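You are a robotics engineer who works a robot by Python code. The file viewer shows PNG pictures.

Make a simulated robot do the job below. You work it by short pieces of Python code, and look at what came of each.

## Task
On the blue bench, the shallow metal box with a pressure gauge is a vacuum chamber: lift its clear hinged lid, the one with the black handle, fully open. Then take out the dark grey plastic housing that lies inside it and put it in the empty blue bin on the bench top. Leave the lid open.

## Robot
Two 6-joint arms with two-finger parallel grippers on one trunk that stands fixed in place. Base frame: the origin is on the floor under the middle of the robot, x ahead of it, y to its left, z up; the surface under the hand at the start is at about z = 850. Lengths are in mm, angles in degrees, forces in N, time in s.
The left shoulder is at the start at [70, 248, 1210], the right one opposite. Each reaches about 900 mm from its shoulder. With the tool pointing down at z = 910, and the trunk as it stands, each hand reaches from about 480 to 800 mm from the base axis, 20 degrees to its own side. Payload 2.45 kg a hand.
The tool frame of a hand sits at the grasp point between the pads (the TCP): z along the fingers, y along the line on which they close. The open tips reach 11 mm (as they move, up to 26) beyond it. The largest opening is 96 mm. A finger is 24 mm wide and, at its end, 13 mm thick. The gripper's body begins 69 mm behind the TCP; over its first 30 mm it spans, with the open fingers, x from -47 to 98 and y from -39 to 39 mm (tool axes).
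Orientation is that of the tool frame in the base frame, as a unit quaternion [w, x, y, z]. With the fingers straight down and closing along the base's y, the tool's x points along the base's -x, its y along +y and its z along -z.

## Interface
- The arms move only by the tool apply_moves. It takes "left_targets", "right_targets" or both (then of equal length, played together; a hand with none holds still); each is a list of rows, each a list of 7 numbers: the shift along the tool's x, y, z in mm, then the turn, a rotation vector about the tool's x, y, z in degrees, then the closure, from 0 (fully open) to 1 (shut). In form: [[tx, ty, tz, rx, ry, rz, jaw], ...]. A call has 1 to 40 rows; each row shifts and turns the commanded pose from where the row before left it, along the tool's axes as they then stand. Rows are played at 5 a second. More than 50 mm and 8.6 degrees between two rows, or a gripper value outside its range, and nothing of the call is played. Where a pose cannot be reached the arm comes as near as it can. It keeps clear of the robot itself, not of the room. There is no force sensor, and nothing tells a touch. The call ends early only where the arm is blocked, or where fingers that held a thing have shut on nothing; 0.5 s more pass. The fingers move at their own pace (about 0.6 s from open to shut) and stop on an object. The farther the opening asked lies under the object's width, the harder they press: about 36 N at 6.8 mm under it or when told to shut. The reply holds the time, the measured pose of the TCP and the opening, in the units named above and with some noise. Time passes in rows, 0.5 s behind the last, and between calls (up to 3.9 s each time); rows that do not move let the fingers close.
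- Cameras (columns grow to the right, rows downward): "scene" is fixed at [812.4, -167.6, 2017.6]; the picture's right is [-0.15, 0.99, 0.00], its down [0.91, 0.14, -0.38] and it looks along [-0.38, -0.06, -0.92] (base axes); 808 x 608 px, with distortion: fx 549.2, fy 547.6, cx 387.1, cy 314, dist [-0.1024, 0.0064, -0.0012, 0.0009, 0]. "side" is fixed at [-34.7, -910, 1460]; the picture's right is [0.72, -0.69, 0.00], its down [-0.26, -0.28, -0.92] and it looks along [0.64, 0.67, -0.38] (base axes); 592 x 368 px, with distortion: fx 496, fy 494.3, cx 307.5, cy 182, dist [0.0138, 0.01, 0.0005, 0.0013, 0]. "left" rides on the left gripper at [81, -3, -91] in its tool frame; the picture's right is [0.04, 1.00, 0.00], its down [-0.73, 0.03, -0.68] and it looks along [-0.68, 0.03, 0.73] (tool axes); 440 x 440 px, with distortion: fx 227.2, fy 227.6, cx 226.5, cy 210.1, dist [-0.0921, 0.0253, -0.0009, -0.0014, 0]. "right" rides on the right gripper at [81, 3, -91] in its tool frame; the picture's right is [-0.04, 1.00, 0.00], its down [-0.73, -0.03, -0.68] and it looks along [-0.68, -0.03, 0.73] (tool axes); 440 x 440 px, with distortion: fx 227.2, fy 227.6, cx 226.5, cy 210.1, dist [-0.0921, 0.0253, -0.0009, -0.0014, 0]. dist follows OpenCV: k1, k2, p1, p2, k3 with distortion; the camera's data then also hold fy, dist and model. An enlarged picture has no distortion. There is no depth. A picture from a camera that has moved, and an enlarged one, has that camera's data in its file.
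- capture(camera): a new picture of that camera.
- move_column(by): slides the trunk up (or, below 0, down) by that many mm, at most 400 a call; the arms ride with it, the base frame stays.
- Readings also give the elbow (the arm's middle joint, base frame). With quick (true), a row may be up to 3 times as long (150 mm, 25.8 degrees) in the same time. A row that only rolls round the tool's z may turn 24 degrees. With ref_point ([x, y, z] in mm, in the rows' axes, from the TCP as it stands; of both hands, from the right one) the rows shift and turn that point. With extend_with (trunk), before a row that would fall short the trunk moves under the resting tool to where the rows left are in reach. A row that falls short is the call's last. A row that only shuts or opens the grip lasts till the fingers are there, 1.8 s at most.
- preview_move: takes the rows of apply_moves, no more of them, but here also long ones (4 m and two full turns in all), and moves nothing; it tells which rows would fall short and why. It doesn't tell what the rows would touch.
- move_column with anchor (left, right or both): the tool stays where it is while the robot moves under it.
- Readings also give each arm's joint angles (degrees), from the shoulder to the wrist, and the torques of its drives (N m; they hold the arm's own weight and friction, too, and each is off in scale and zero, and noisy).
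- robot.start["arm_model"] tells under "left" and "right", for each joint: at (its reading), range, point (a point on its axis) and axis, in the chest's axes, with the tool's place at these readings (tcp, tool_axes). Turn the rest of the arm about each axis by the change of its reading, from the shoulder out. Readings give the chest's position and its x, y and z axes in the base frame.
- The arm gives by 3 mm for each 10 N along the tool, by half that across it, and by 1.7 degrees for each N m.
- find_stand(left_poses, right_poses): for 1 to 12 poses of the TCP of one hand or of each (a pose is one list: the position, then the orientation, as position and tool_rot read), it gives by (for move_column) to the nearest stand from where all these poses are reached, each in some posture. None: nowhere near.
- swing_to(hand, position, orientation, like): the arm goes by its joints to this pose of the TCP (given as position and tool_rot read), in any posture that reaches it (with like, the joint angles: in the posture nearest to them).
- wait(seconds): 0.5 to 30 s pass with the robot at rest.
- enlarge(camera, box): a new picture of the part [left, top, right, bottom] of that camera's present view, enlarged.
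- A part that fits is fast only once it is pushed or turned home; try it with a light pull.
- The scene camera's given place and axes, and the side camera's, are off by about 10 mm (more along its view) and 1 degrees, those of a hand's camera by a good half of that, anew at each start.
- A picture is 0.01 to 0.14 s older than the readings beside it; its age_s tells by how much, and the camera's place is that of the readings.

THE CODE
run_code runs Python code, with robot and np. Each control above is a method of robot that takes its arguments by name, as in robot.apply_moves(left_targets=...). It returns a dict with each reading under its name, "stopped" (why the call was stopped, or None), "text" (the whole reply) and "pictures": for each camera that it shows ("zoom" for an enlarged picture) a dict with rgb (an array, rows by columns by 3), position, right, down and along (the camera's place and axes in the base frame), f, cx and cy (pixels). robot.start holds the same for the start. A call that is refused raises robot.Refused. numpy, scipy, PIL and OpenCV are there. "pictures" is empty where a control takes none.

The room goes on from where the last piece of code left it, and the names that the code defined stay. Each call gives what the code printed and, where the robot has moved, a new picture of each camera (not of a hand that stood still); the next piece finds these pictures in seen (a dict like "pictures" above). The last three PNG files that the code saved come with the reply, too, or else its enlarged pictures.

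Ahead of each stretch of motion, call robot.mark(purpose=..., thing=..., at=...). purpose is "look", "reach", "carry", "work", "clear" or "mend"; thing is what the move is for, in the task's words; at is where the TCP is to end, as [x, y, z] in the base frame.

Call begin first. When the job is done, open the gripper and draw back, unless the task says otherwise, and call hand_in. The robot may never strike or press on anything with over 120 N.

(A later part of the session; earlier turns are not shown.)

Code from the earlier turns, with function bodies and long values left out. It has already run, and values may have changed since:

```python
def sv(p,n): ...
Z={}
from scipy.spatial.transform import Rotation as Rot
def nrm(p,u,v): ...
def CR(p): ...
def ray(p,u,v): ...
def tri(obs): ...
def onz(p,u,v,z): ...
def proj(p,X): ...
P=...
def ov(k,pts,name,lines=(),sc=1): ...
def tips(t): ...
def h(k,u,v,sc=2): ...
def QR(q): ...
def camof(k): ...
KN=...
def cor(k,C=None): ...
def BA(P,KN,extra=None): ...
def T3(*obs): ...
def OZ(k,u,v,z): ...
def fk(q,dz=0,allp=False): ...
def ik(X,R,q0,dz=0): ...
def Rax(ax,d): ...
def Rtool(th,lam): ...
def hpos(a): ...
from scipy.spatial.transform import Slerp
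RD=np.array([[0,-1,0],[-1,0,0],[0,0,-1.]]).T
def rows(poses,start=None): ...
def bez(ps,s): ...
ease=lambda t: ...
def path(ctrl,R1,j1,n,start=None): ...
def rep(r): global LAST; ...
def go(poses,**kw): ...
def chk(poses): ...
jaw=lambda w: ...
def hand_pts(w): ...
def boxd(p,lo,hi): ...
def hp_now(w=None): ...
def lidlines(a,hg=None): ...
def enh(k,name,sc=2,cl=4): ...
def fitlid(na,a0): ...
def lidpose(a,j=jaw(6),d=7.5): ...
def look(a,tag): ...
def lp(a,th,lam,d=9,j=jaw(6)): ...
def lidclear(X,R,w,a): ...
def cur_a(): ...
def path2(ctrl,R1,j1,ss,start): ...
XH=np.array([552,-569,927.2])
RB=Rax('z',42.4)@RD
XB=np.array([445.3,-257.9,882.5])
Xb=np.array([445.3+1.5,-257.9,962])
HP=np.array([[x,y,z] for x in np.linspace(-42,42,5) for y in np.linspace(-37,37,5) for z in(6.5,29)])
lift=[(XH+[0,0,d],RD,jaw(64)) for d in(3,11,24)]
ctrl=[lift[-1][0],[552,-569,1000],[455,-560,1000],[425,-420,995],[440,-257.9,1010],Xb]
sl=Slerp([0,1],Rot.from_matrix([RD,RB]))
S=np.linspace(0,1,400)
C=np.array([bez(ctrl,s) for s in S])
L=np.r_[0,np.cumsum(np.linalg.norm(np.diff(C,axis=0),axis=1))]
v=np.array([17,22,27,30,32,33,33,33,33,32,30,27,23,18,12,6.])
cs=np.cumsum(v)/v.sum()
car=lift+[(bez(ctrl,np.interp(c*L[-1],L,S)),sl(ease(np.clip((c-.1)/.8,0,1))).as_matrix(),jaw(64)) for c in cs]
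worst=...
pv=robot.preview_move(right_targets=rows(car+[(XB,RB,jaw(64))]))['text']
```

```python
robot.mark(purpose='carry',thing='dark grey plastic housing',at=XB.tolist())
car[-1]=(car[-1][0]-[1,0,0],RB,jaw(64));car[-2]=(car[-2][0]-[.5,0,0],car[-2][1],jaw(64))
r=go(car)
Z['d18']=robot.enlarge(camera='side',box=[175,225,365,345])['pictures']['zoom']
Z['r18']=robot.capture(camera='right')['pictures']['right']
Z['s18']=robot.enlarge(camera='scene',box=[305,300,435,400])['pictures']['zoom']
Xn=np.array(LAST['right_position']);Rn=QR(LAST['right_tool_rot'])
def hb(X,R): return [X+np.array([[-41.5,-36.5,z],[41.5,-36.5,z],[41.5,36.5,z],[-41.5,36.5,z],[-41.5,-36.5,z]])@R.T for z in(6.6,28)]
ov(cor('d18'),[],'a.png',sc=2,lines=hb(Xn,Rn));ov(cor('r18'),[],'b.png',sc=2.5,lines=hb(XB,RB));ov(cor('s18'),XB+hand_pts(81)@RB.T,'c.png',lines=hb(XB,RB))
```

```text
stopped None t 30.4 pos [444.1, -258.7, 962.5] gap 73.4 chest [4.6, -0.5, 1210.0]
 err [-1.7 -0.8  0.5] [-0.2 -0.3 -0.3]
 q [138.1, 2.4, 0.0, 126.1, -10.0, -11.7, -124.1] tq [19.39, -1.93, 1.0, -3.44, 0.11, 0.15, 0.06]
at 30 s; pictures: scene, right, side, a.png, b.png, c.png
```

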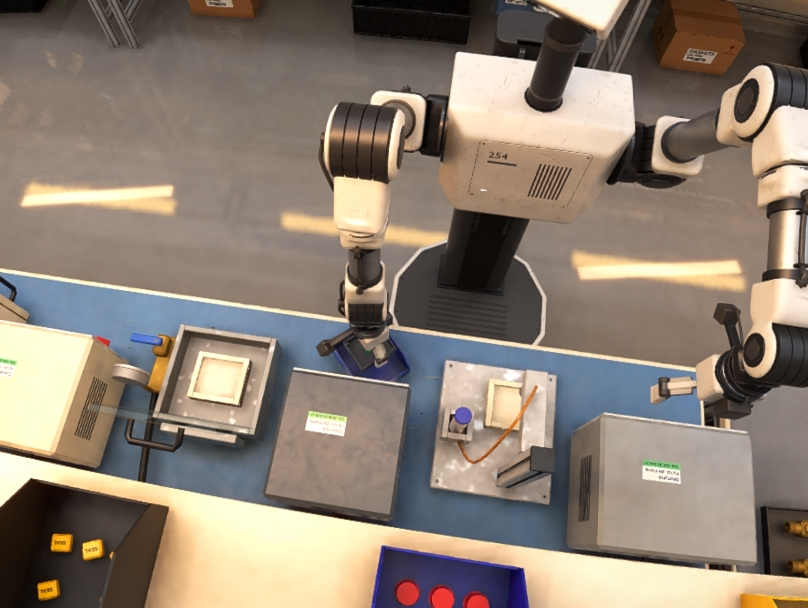

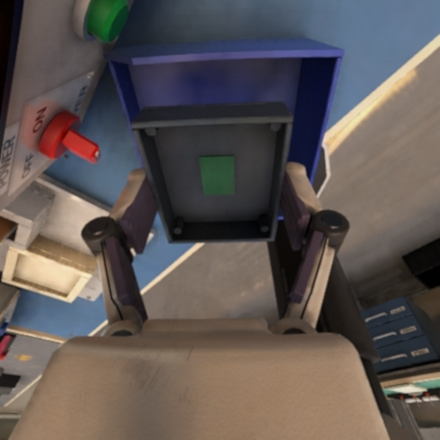

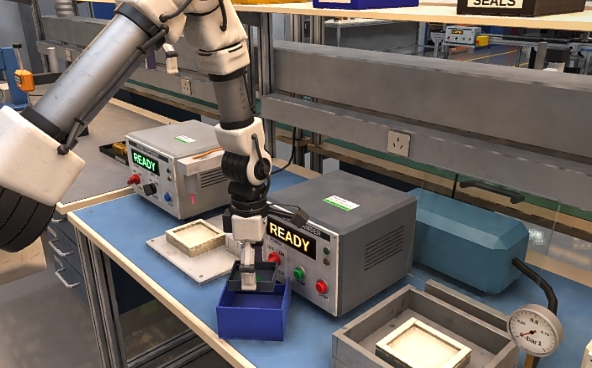

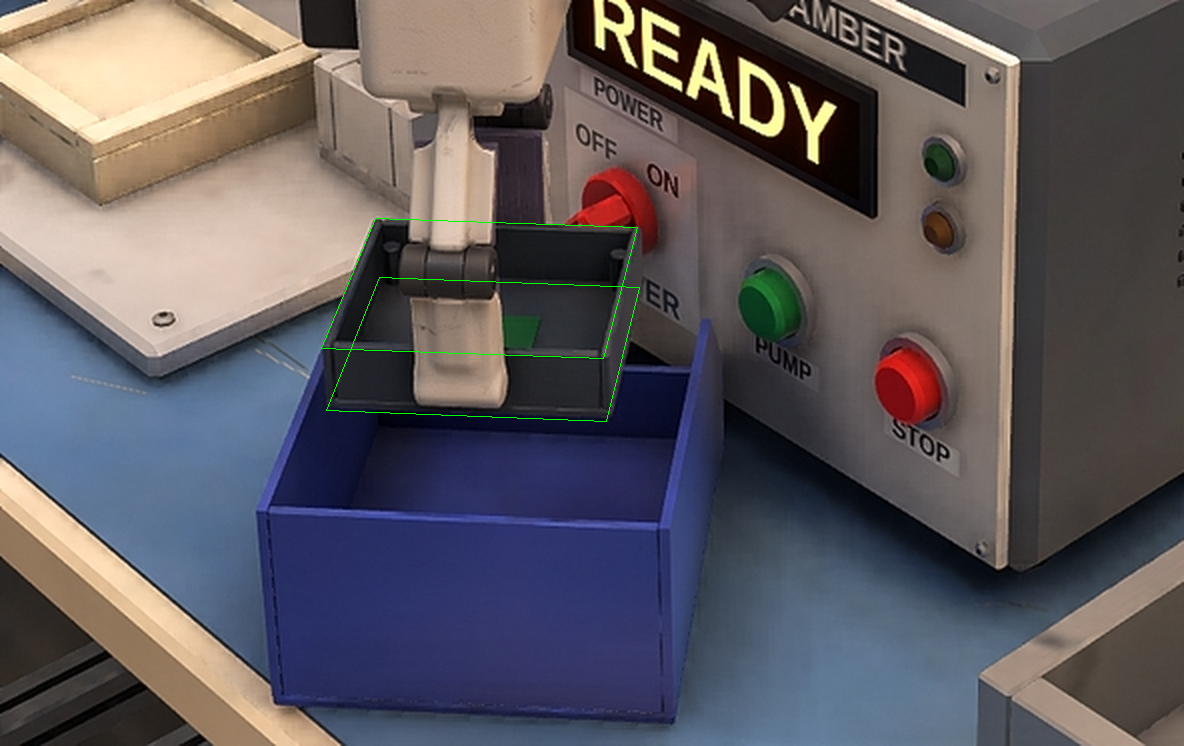

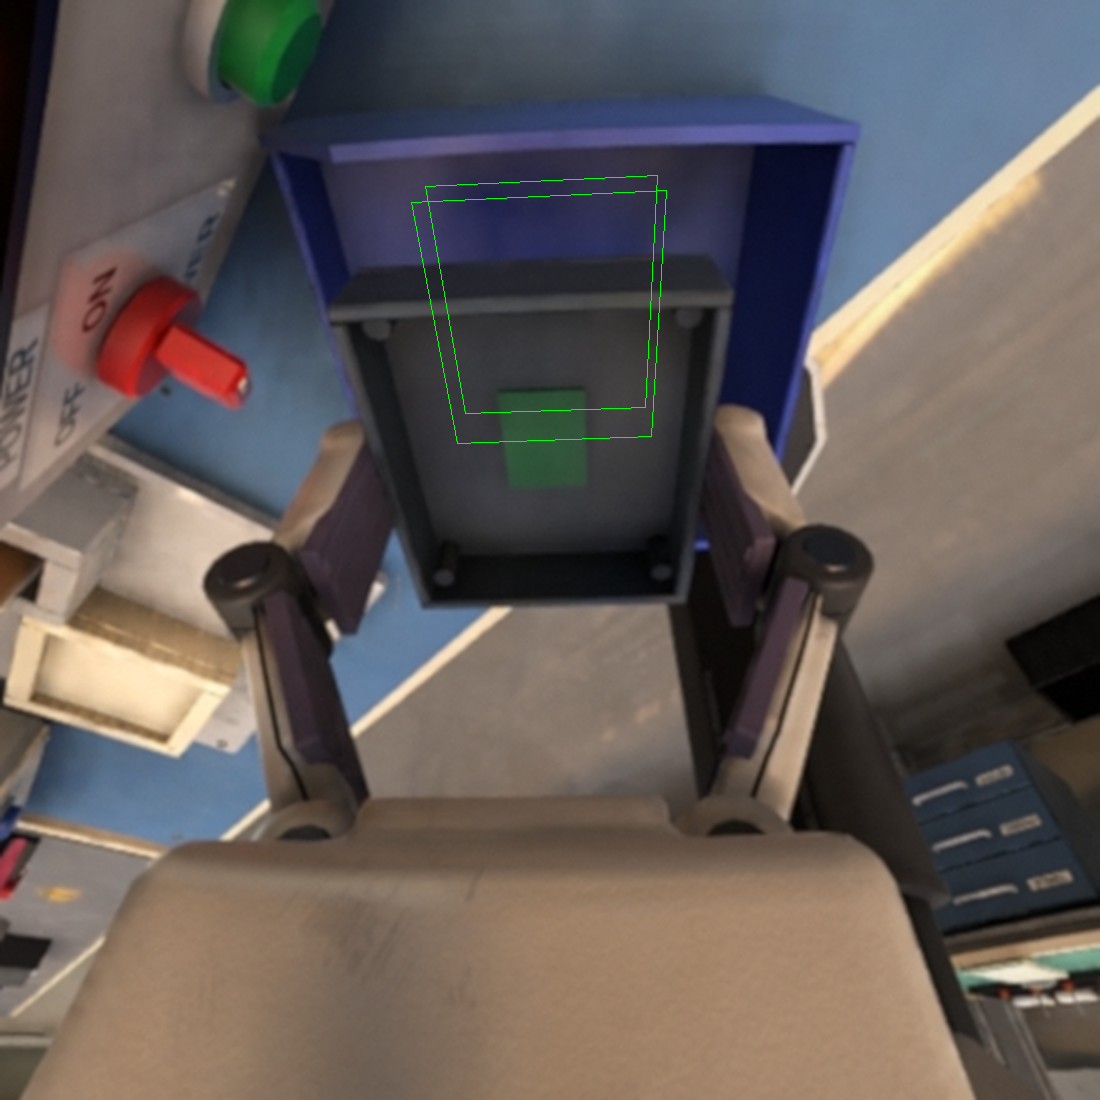

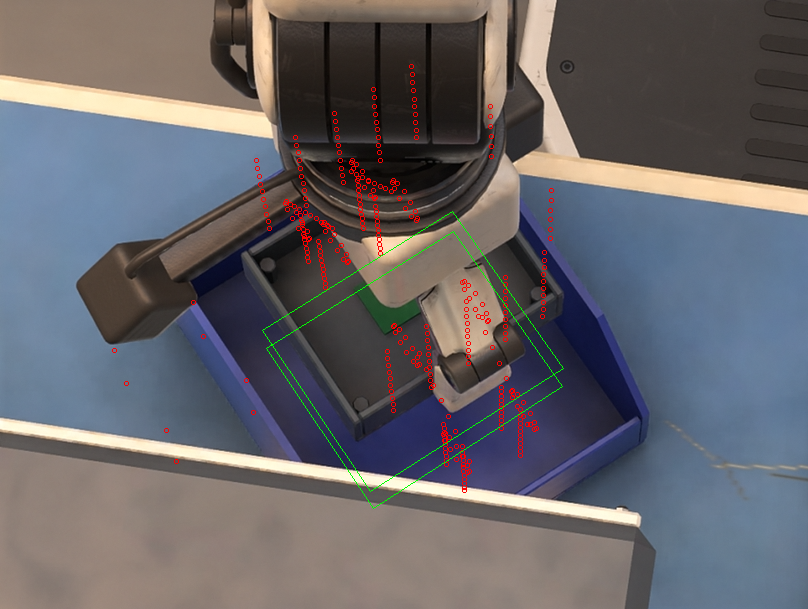

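```python
for n,o in {'knobtip':[h('r18',243,385,2.5),('d3',259,89)],'binB':[h('r18',859,126,2.5),('d3',322,248),('s7',152,249)],'binSideFront':[h('r18',331,152,2.5),('d3',343,130)],'binBbot':[h('r18',762,95,2.5),('d3',326,356)],'floorFL':[('d3',159,189),h('d18',379,427)]}.items():
    if n=='floorFL': continue
    X,e=T3(*o);print(n,X,e,'tool',RB.T@(X-XB))
print([RB.T@(OZ(*h('r18',752,150,2.5),z)-XB) for z in(853,855,857)])
print([RB.T@(OZ('d3',159,189,z)-XB) for z in(853,855,857)],RB.T@(np.array([460.7,-173.4,882.1])-XB))
print(RB.T@(np.array([357.1,-263.6,920.9])-XB))
```

```text
knobtip [ 510.4 -210.1  920.2] [0.6 0.6] tool [  8.6 -80.2 -37.7]
binB [ 436.8 -350.6  920.1] [1.2 0.7 0.6] tool [ 62.7  68.8 -37.6]
binSideFront [ 516.1 -276.7  920.9] [0.8 0.8] tool [ 61.6 -39.6 -38.4]
binBbot [ 438.2 -349.6  851. ] [0.9 0.9] tool [63.  67.1 31.5]
[array([47.9, 65.7, 29.5]), array([48.2, 65.2, 27.5]), array([48.5, 64.6, 25.5])]
[array([-53.8, -72.6,  29.5]), array([-53.1, -69.8,  27.5]), array([-52.4, -66.9,  25.5])] [-52.  -68.4   0.4]
[-55.3  69.  -38.4]
at 30 s; pictures: none, as the robot has not moved
```

```python
XD=np.array([447.8,-256.2,880.5])
robot.mark(purpose='carry',thing='dark grey plastic housing',at=XD.tolist())
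r=go(path([XD],RB,jaw(64),9))
Z['r19']=robot.capture(camera='right')['pictures']['right']
Z['d19']=robot.enlarge(camera='side',box=[175,225,365,345])['pictures']['zoom']
ov('r19',[],'a.png',sc=2.5);ov('d19',[],'b.png',sc=2)
```

```text
stopped None t 32.8 pos [447.5, -255.7, 883.3] gap 73.4 chest [3.3, 0.9, 1209.0]
 err [-0.3  0.5  2.8] [ 0.2 -0.2 -0.2]
 q [125.0, 2.2, 0.0, 122.0, -22.6, -2.7, -111.3] tq [19.22, -1.95, 0.84, -2.36, 0.11, -0.03, -0.01]
at 33 s; pictures: scene, right, side, a.png, b.png
```

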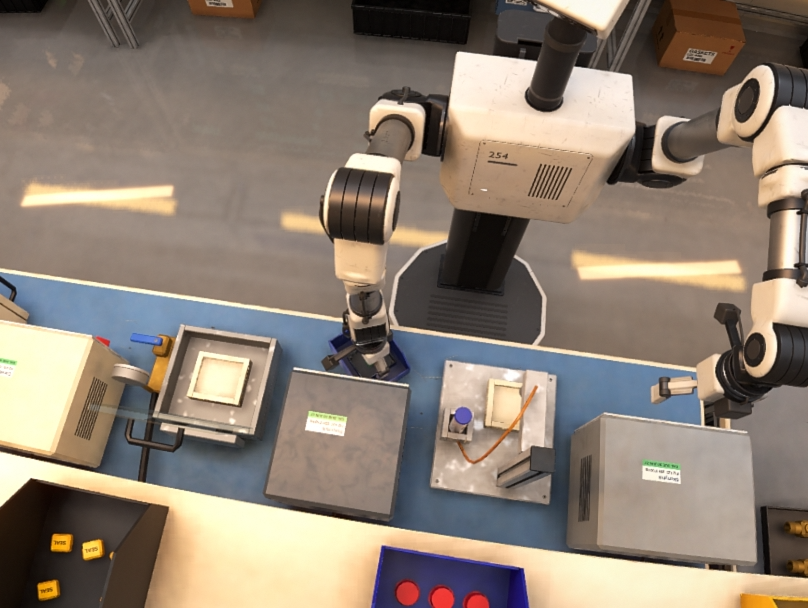

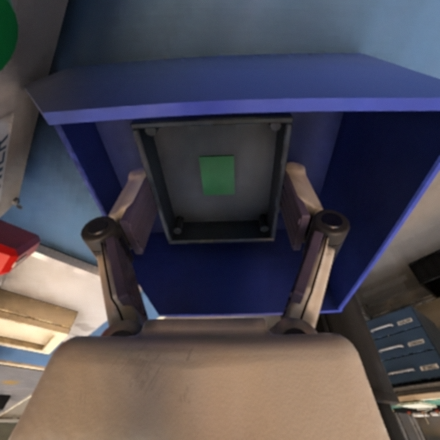

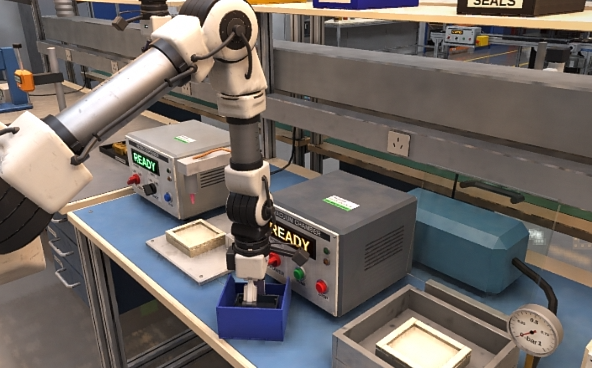

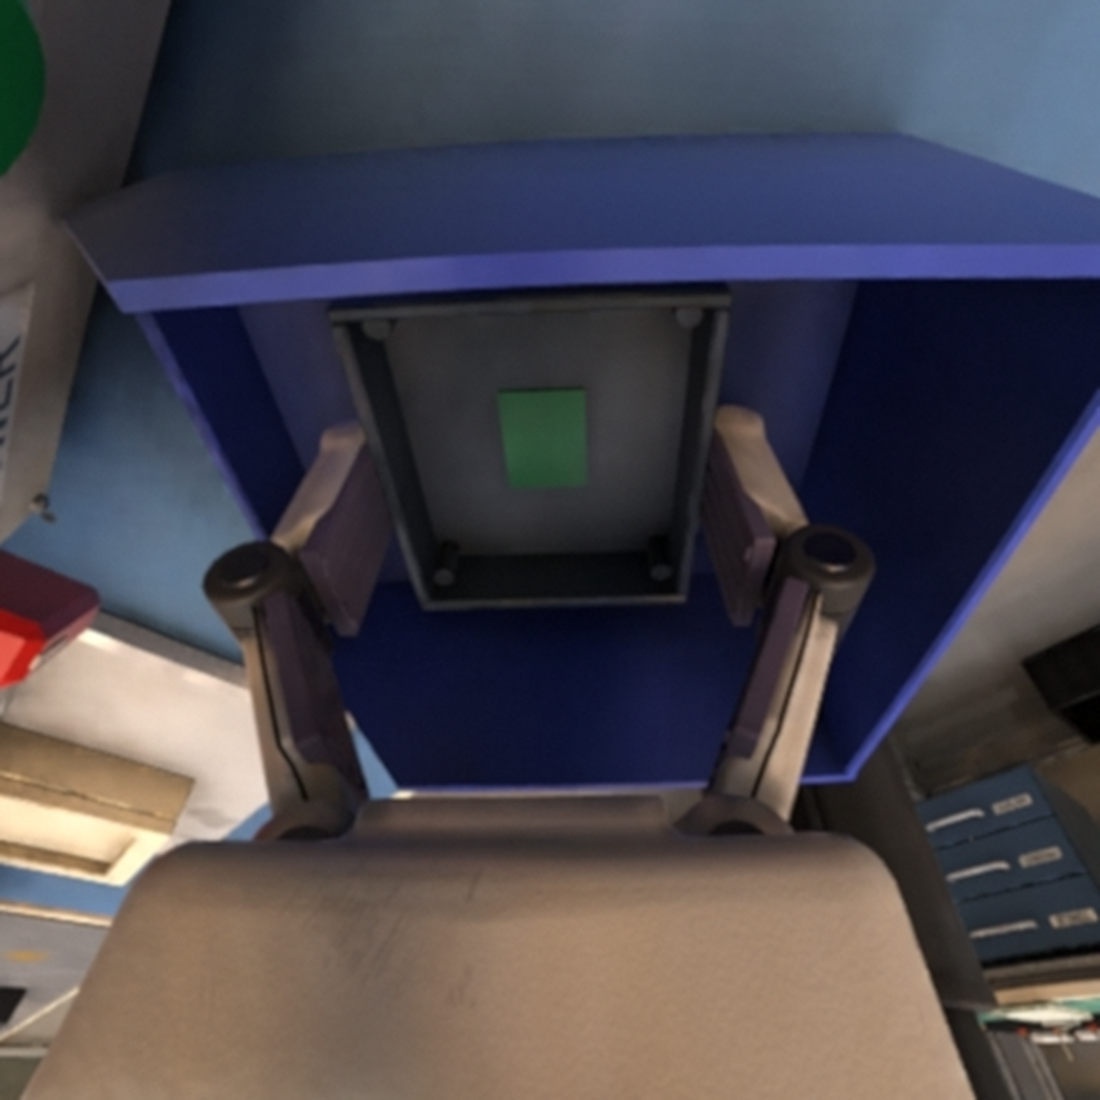

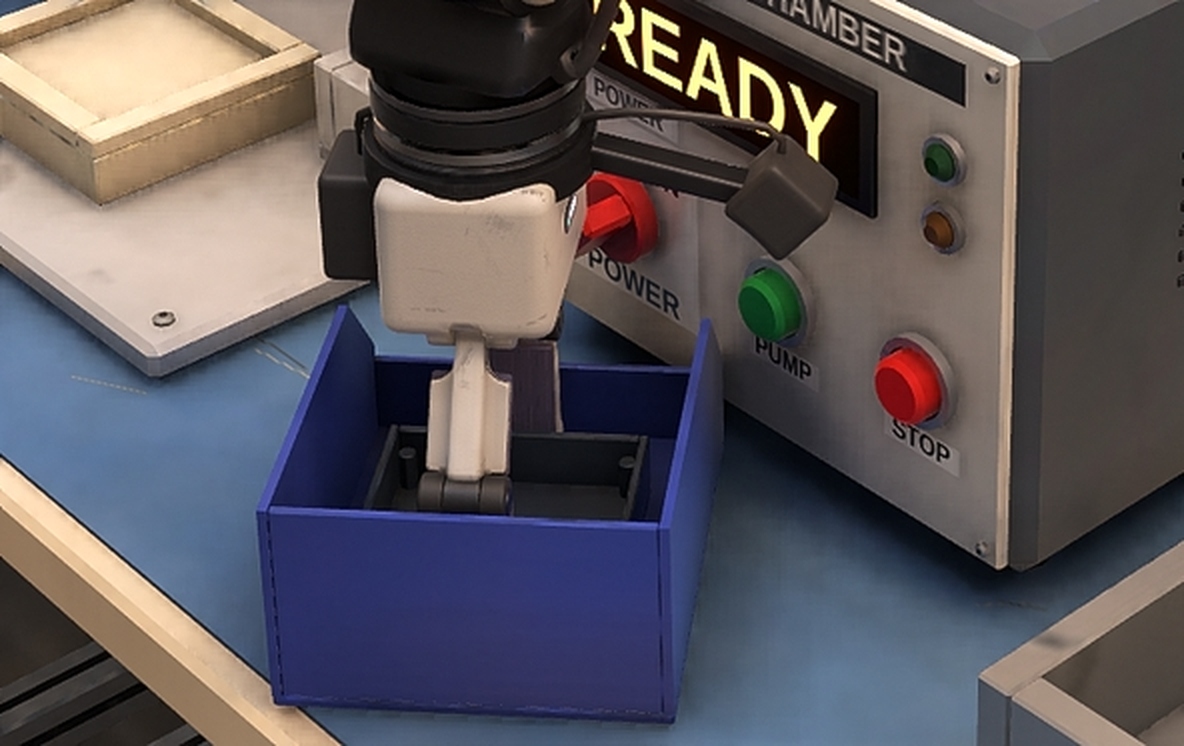

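```python
XU=np.array([443,-256.2,1090])
robot.mark(purpose='clear',thing='dark grey plastic housing',at=XU.tolist())
st=(XD,RB,jaw(82))
r=go([st]+path([XD+[0,0,70],XD+[0,0,140],XU],RB,jaw(82),11,start=st))
Z['s20']=robot.enlarge(camera='scene',box=[70,280,430,480])['pictures']['zoom']
Z['d20']=robot.enlarge(camera='side',box=[175,225,365,345])['pictures']['zoom']
Z['d21']=robot.enlarge(camera='side',box=[400,150,592,350])['pictures']['zoom']
ov('s20',[],'a.png',sc=1.5);ov('d20',[],'b.png',sc=2);ov(cor('d21'),[],'c.png',sc=2,lines=lidlines(100))
```

```text
stopped None t 35.9 pos [441.6, -256.3, 1089.5] gap 81.7 chest [4.1, -0.7, 1209.5]
 err [-1.4 -0.1 -0.5] [-0.3 -0.2 -0.3]
 q [157.4, 2.0, 0.0, 124.9, -4.0, -32.2, -129.5] tq [16.34, -1.79, 0.51, -5.54, 0.14, 0.06, -0.03]
at 36 s; pictures: scene, right, side, a.png, b.png, c.png
```

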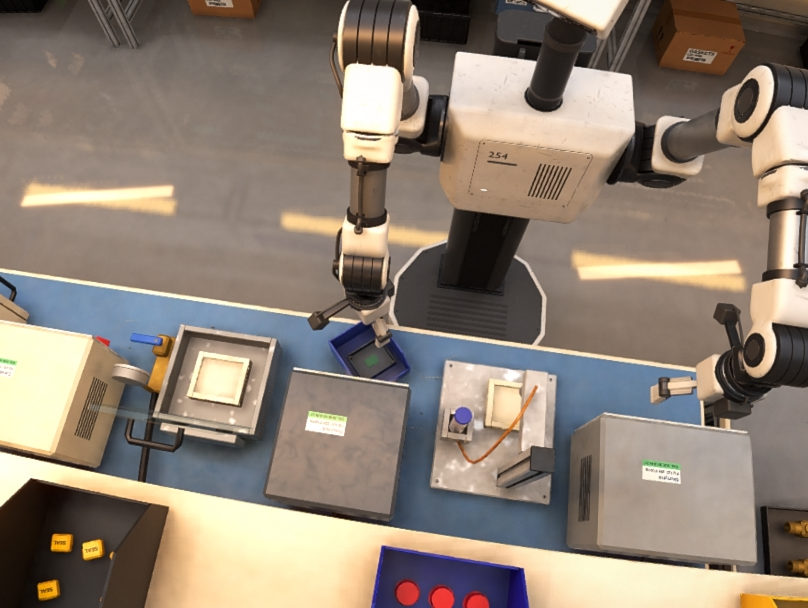

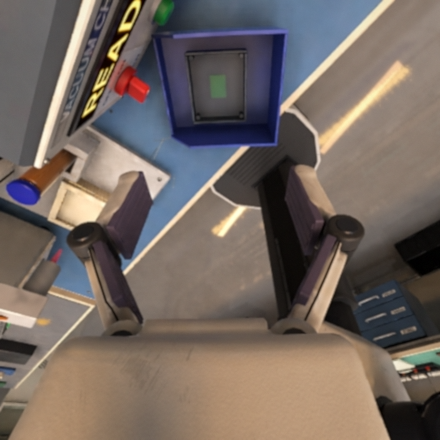

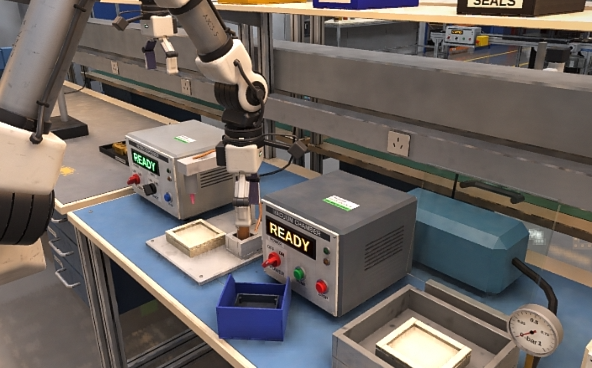

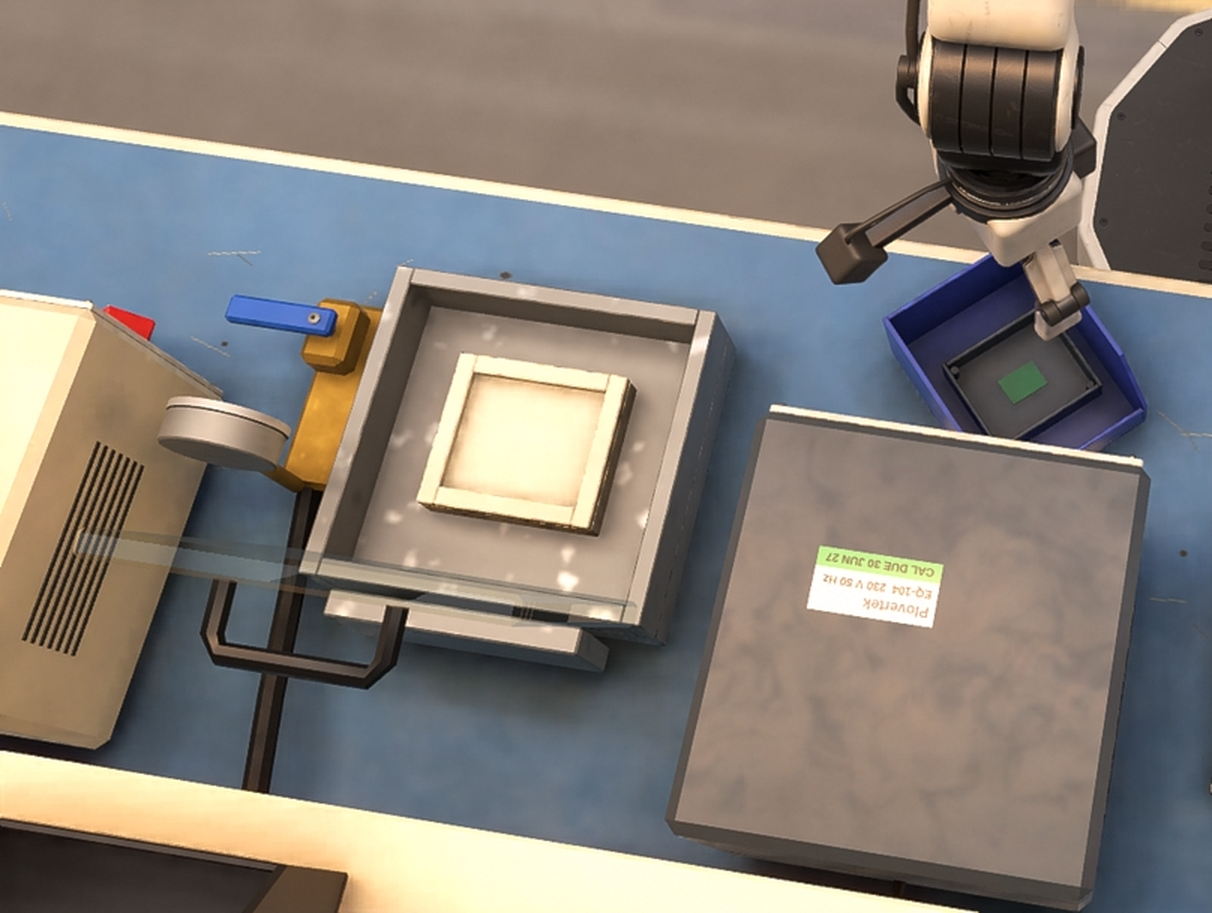

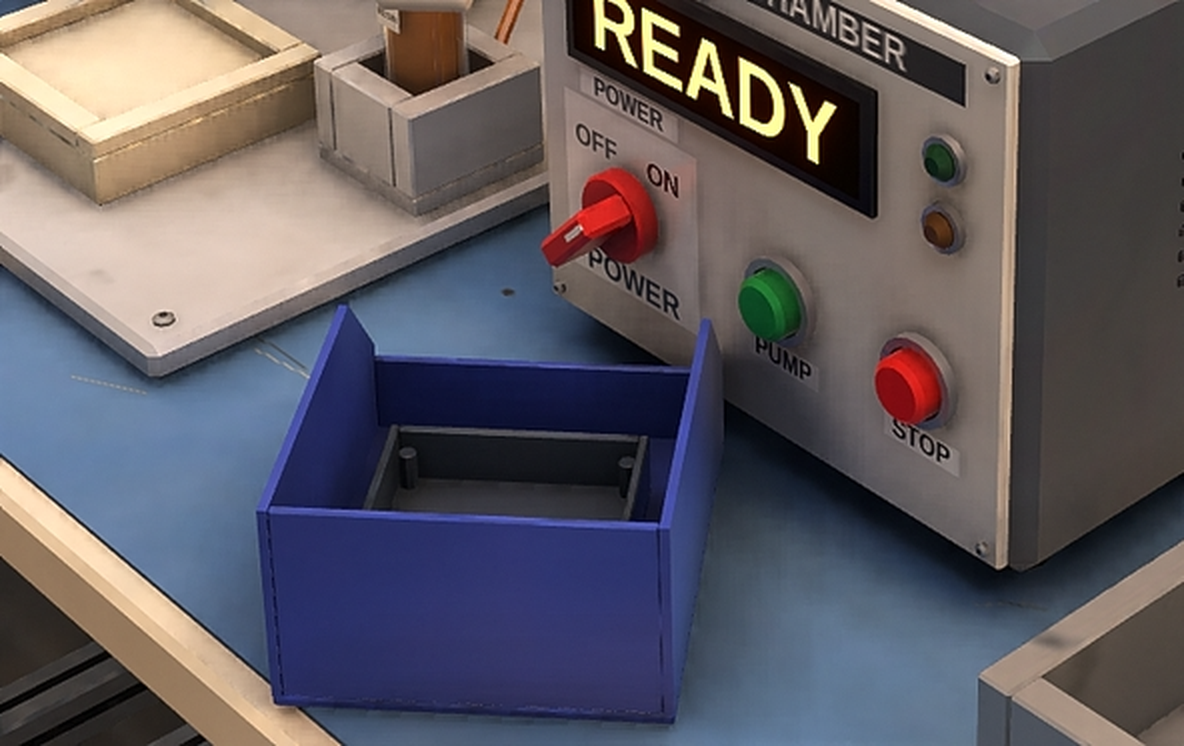

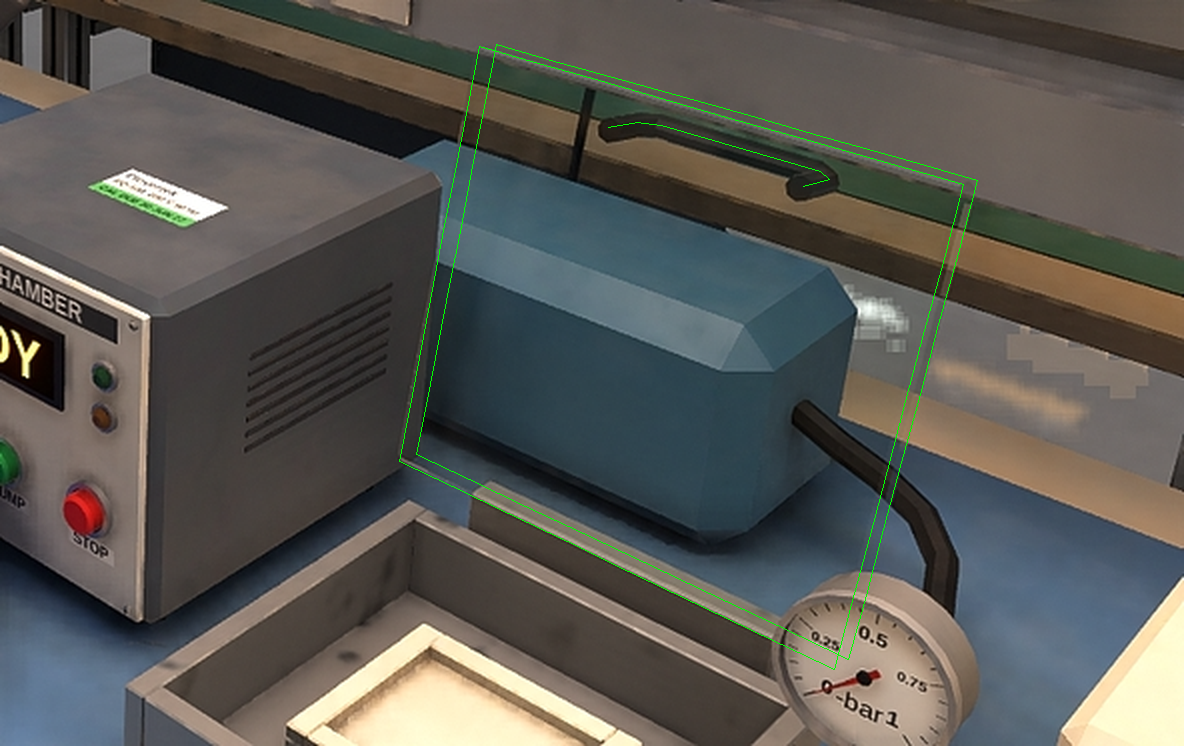

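Request:
hand_in()

```text
Handed in.
```

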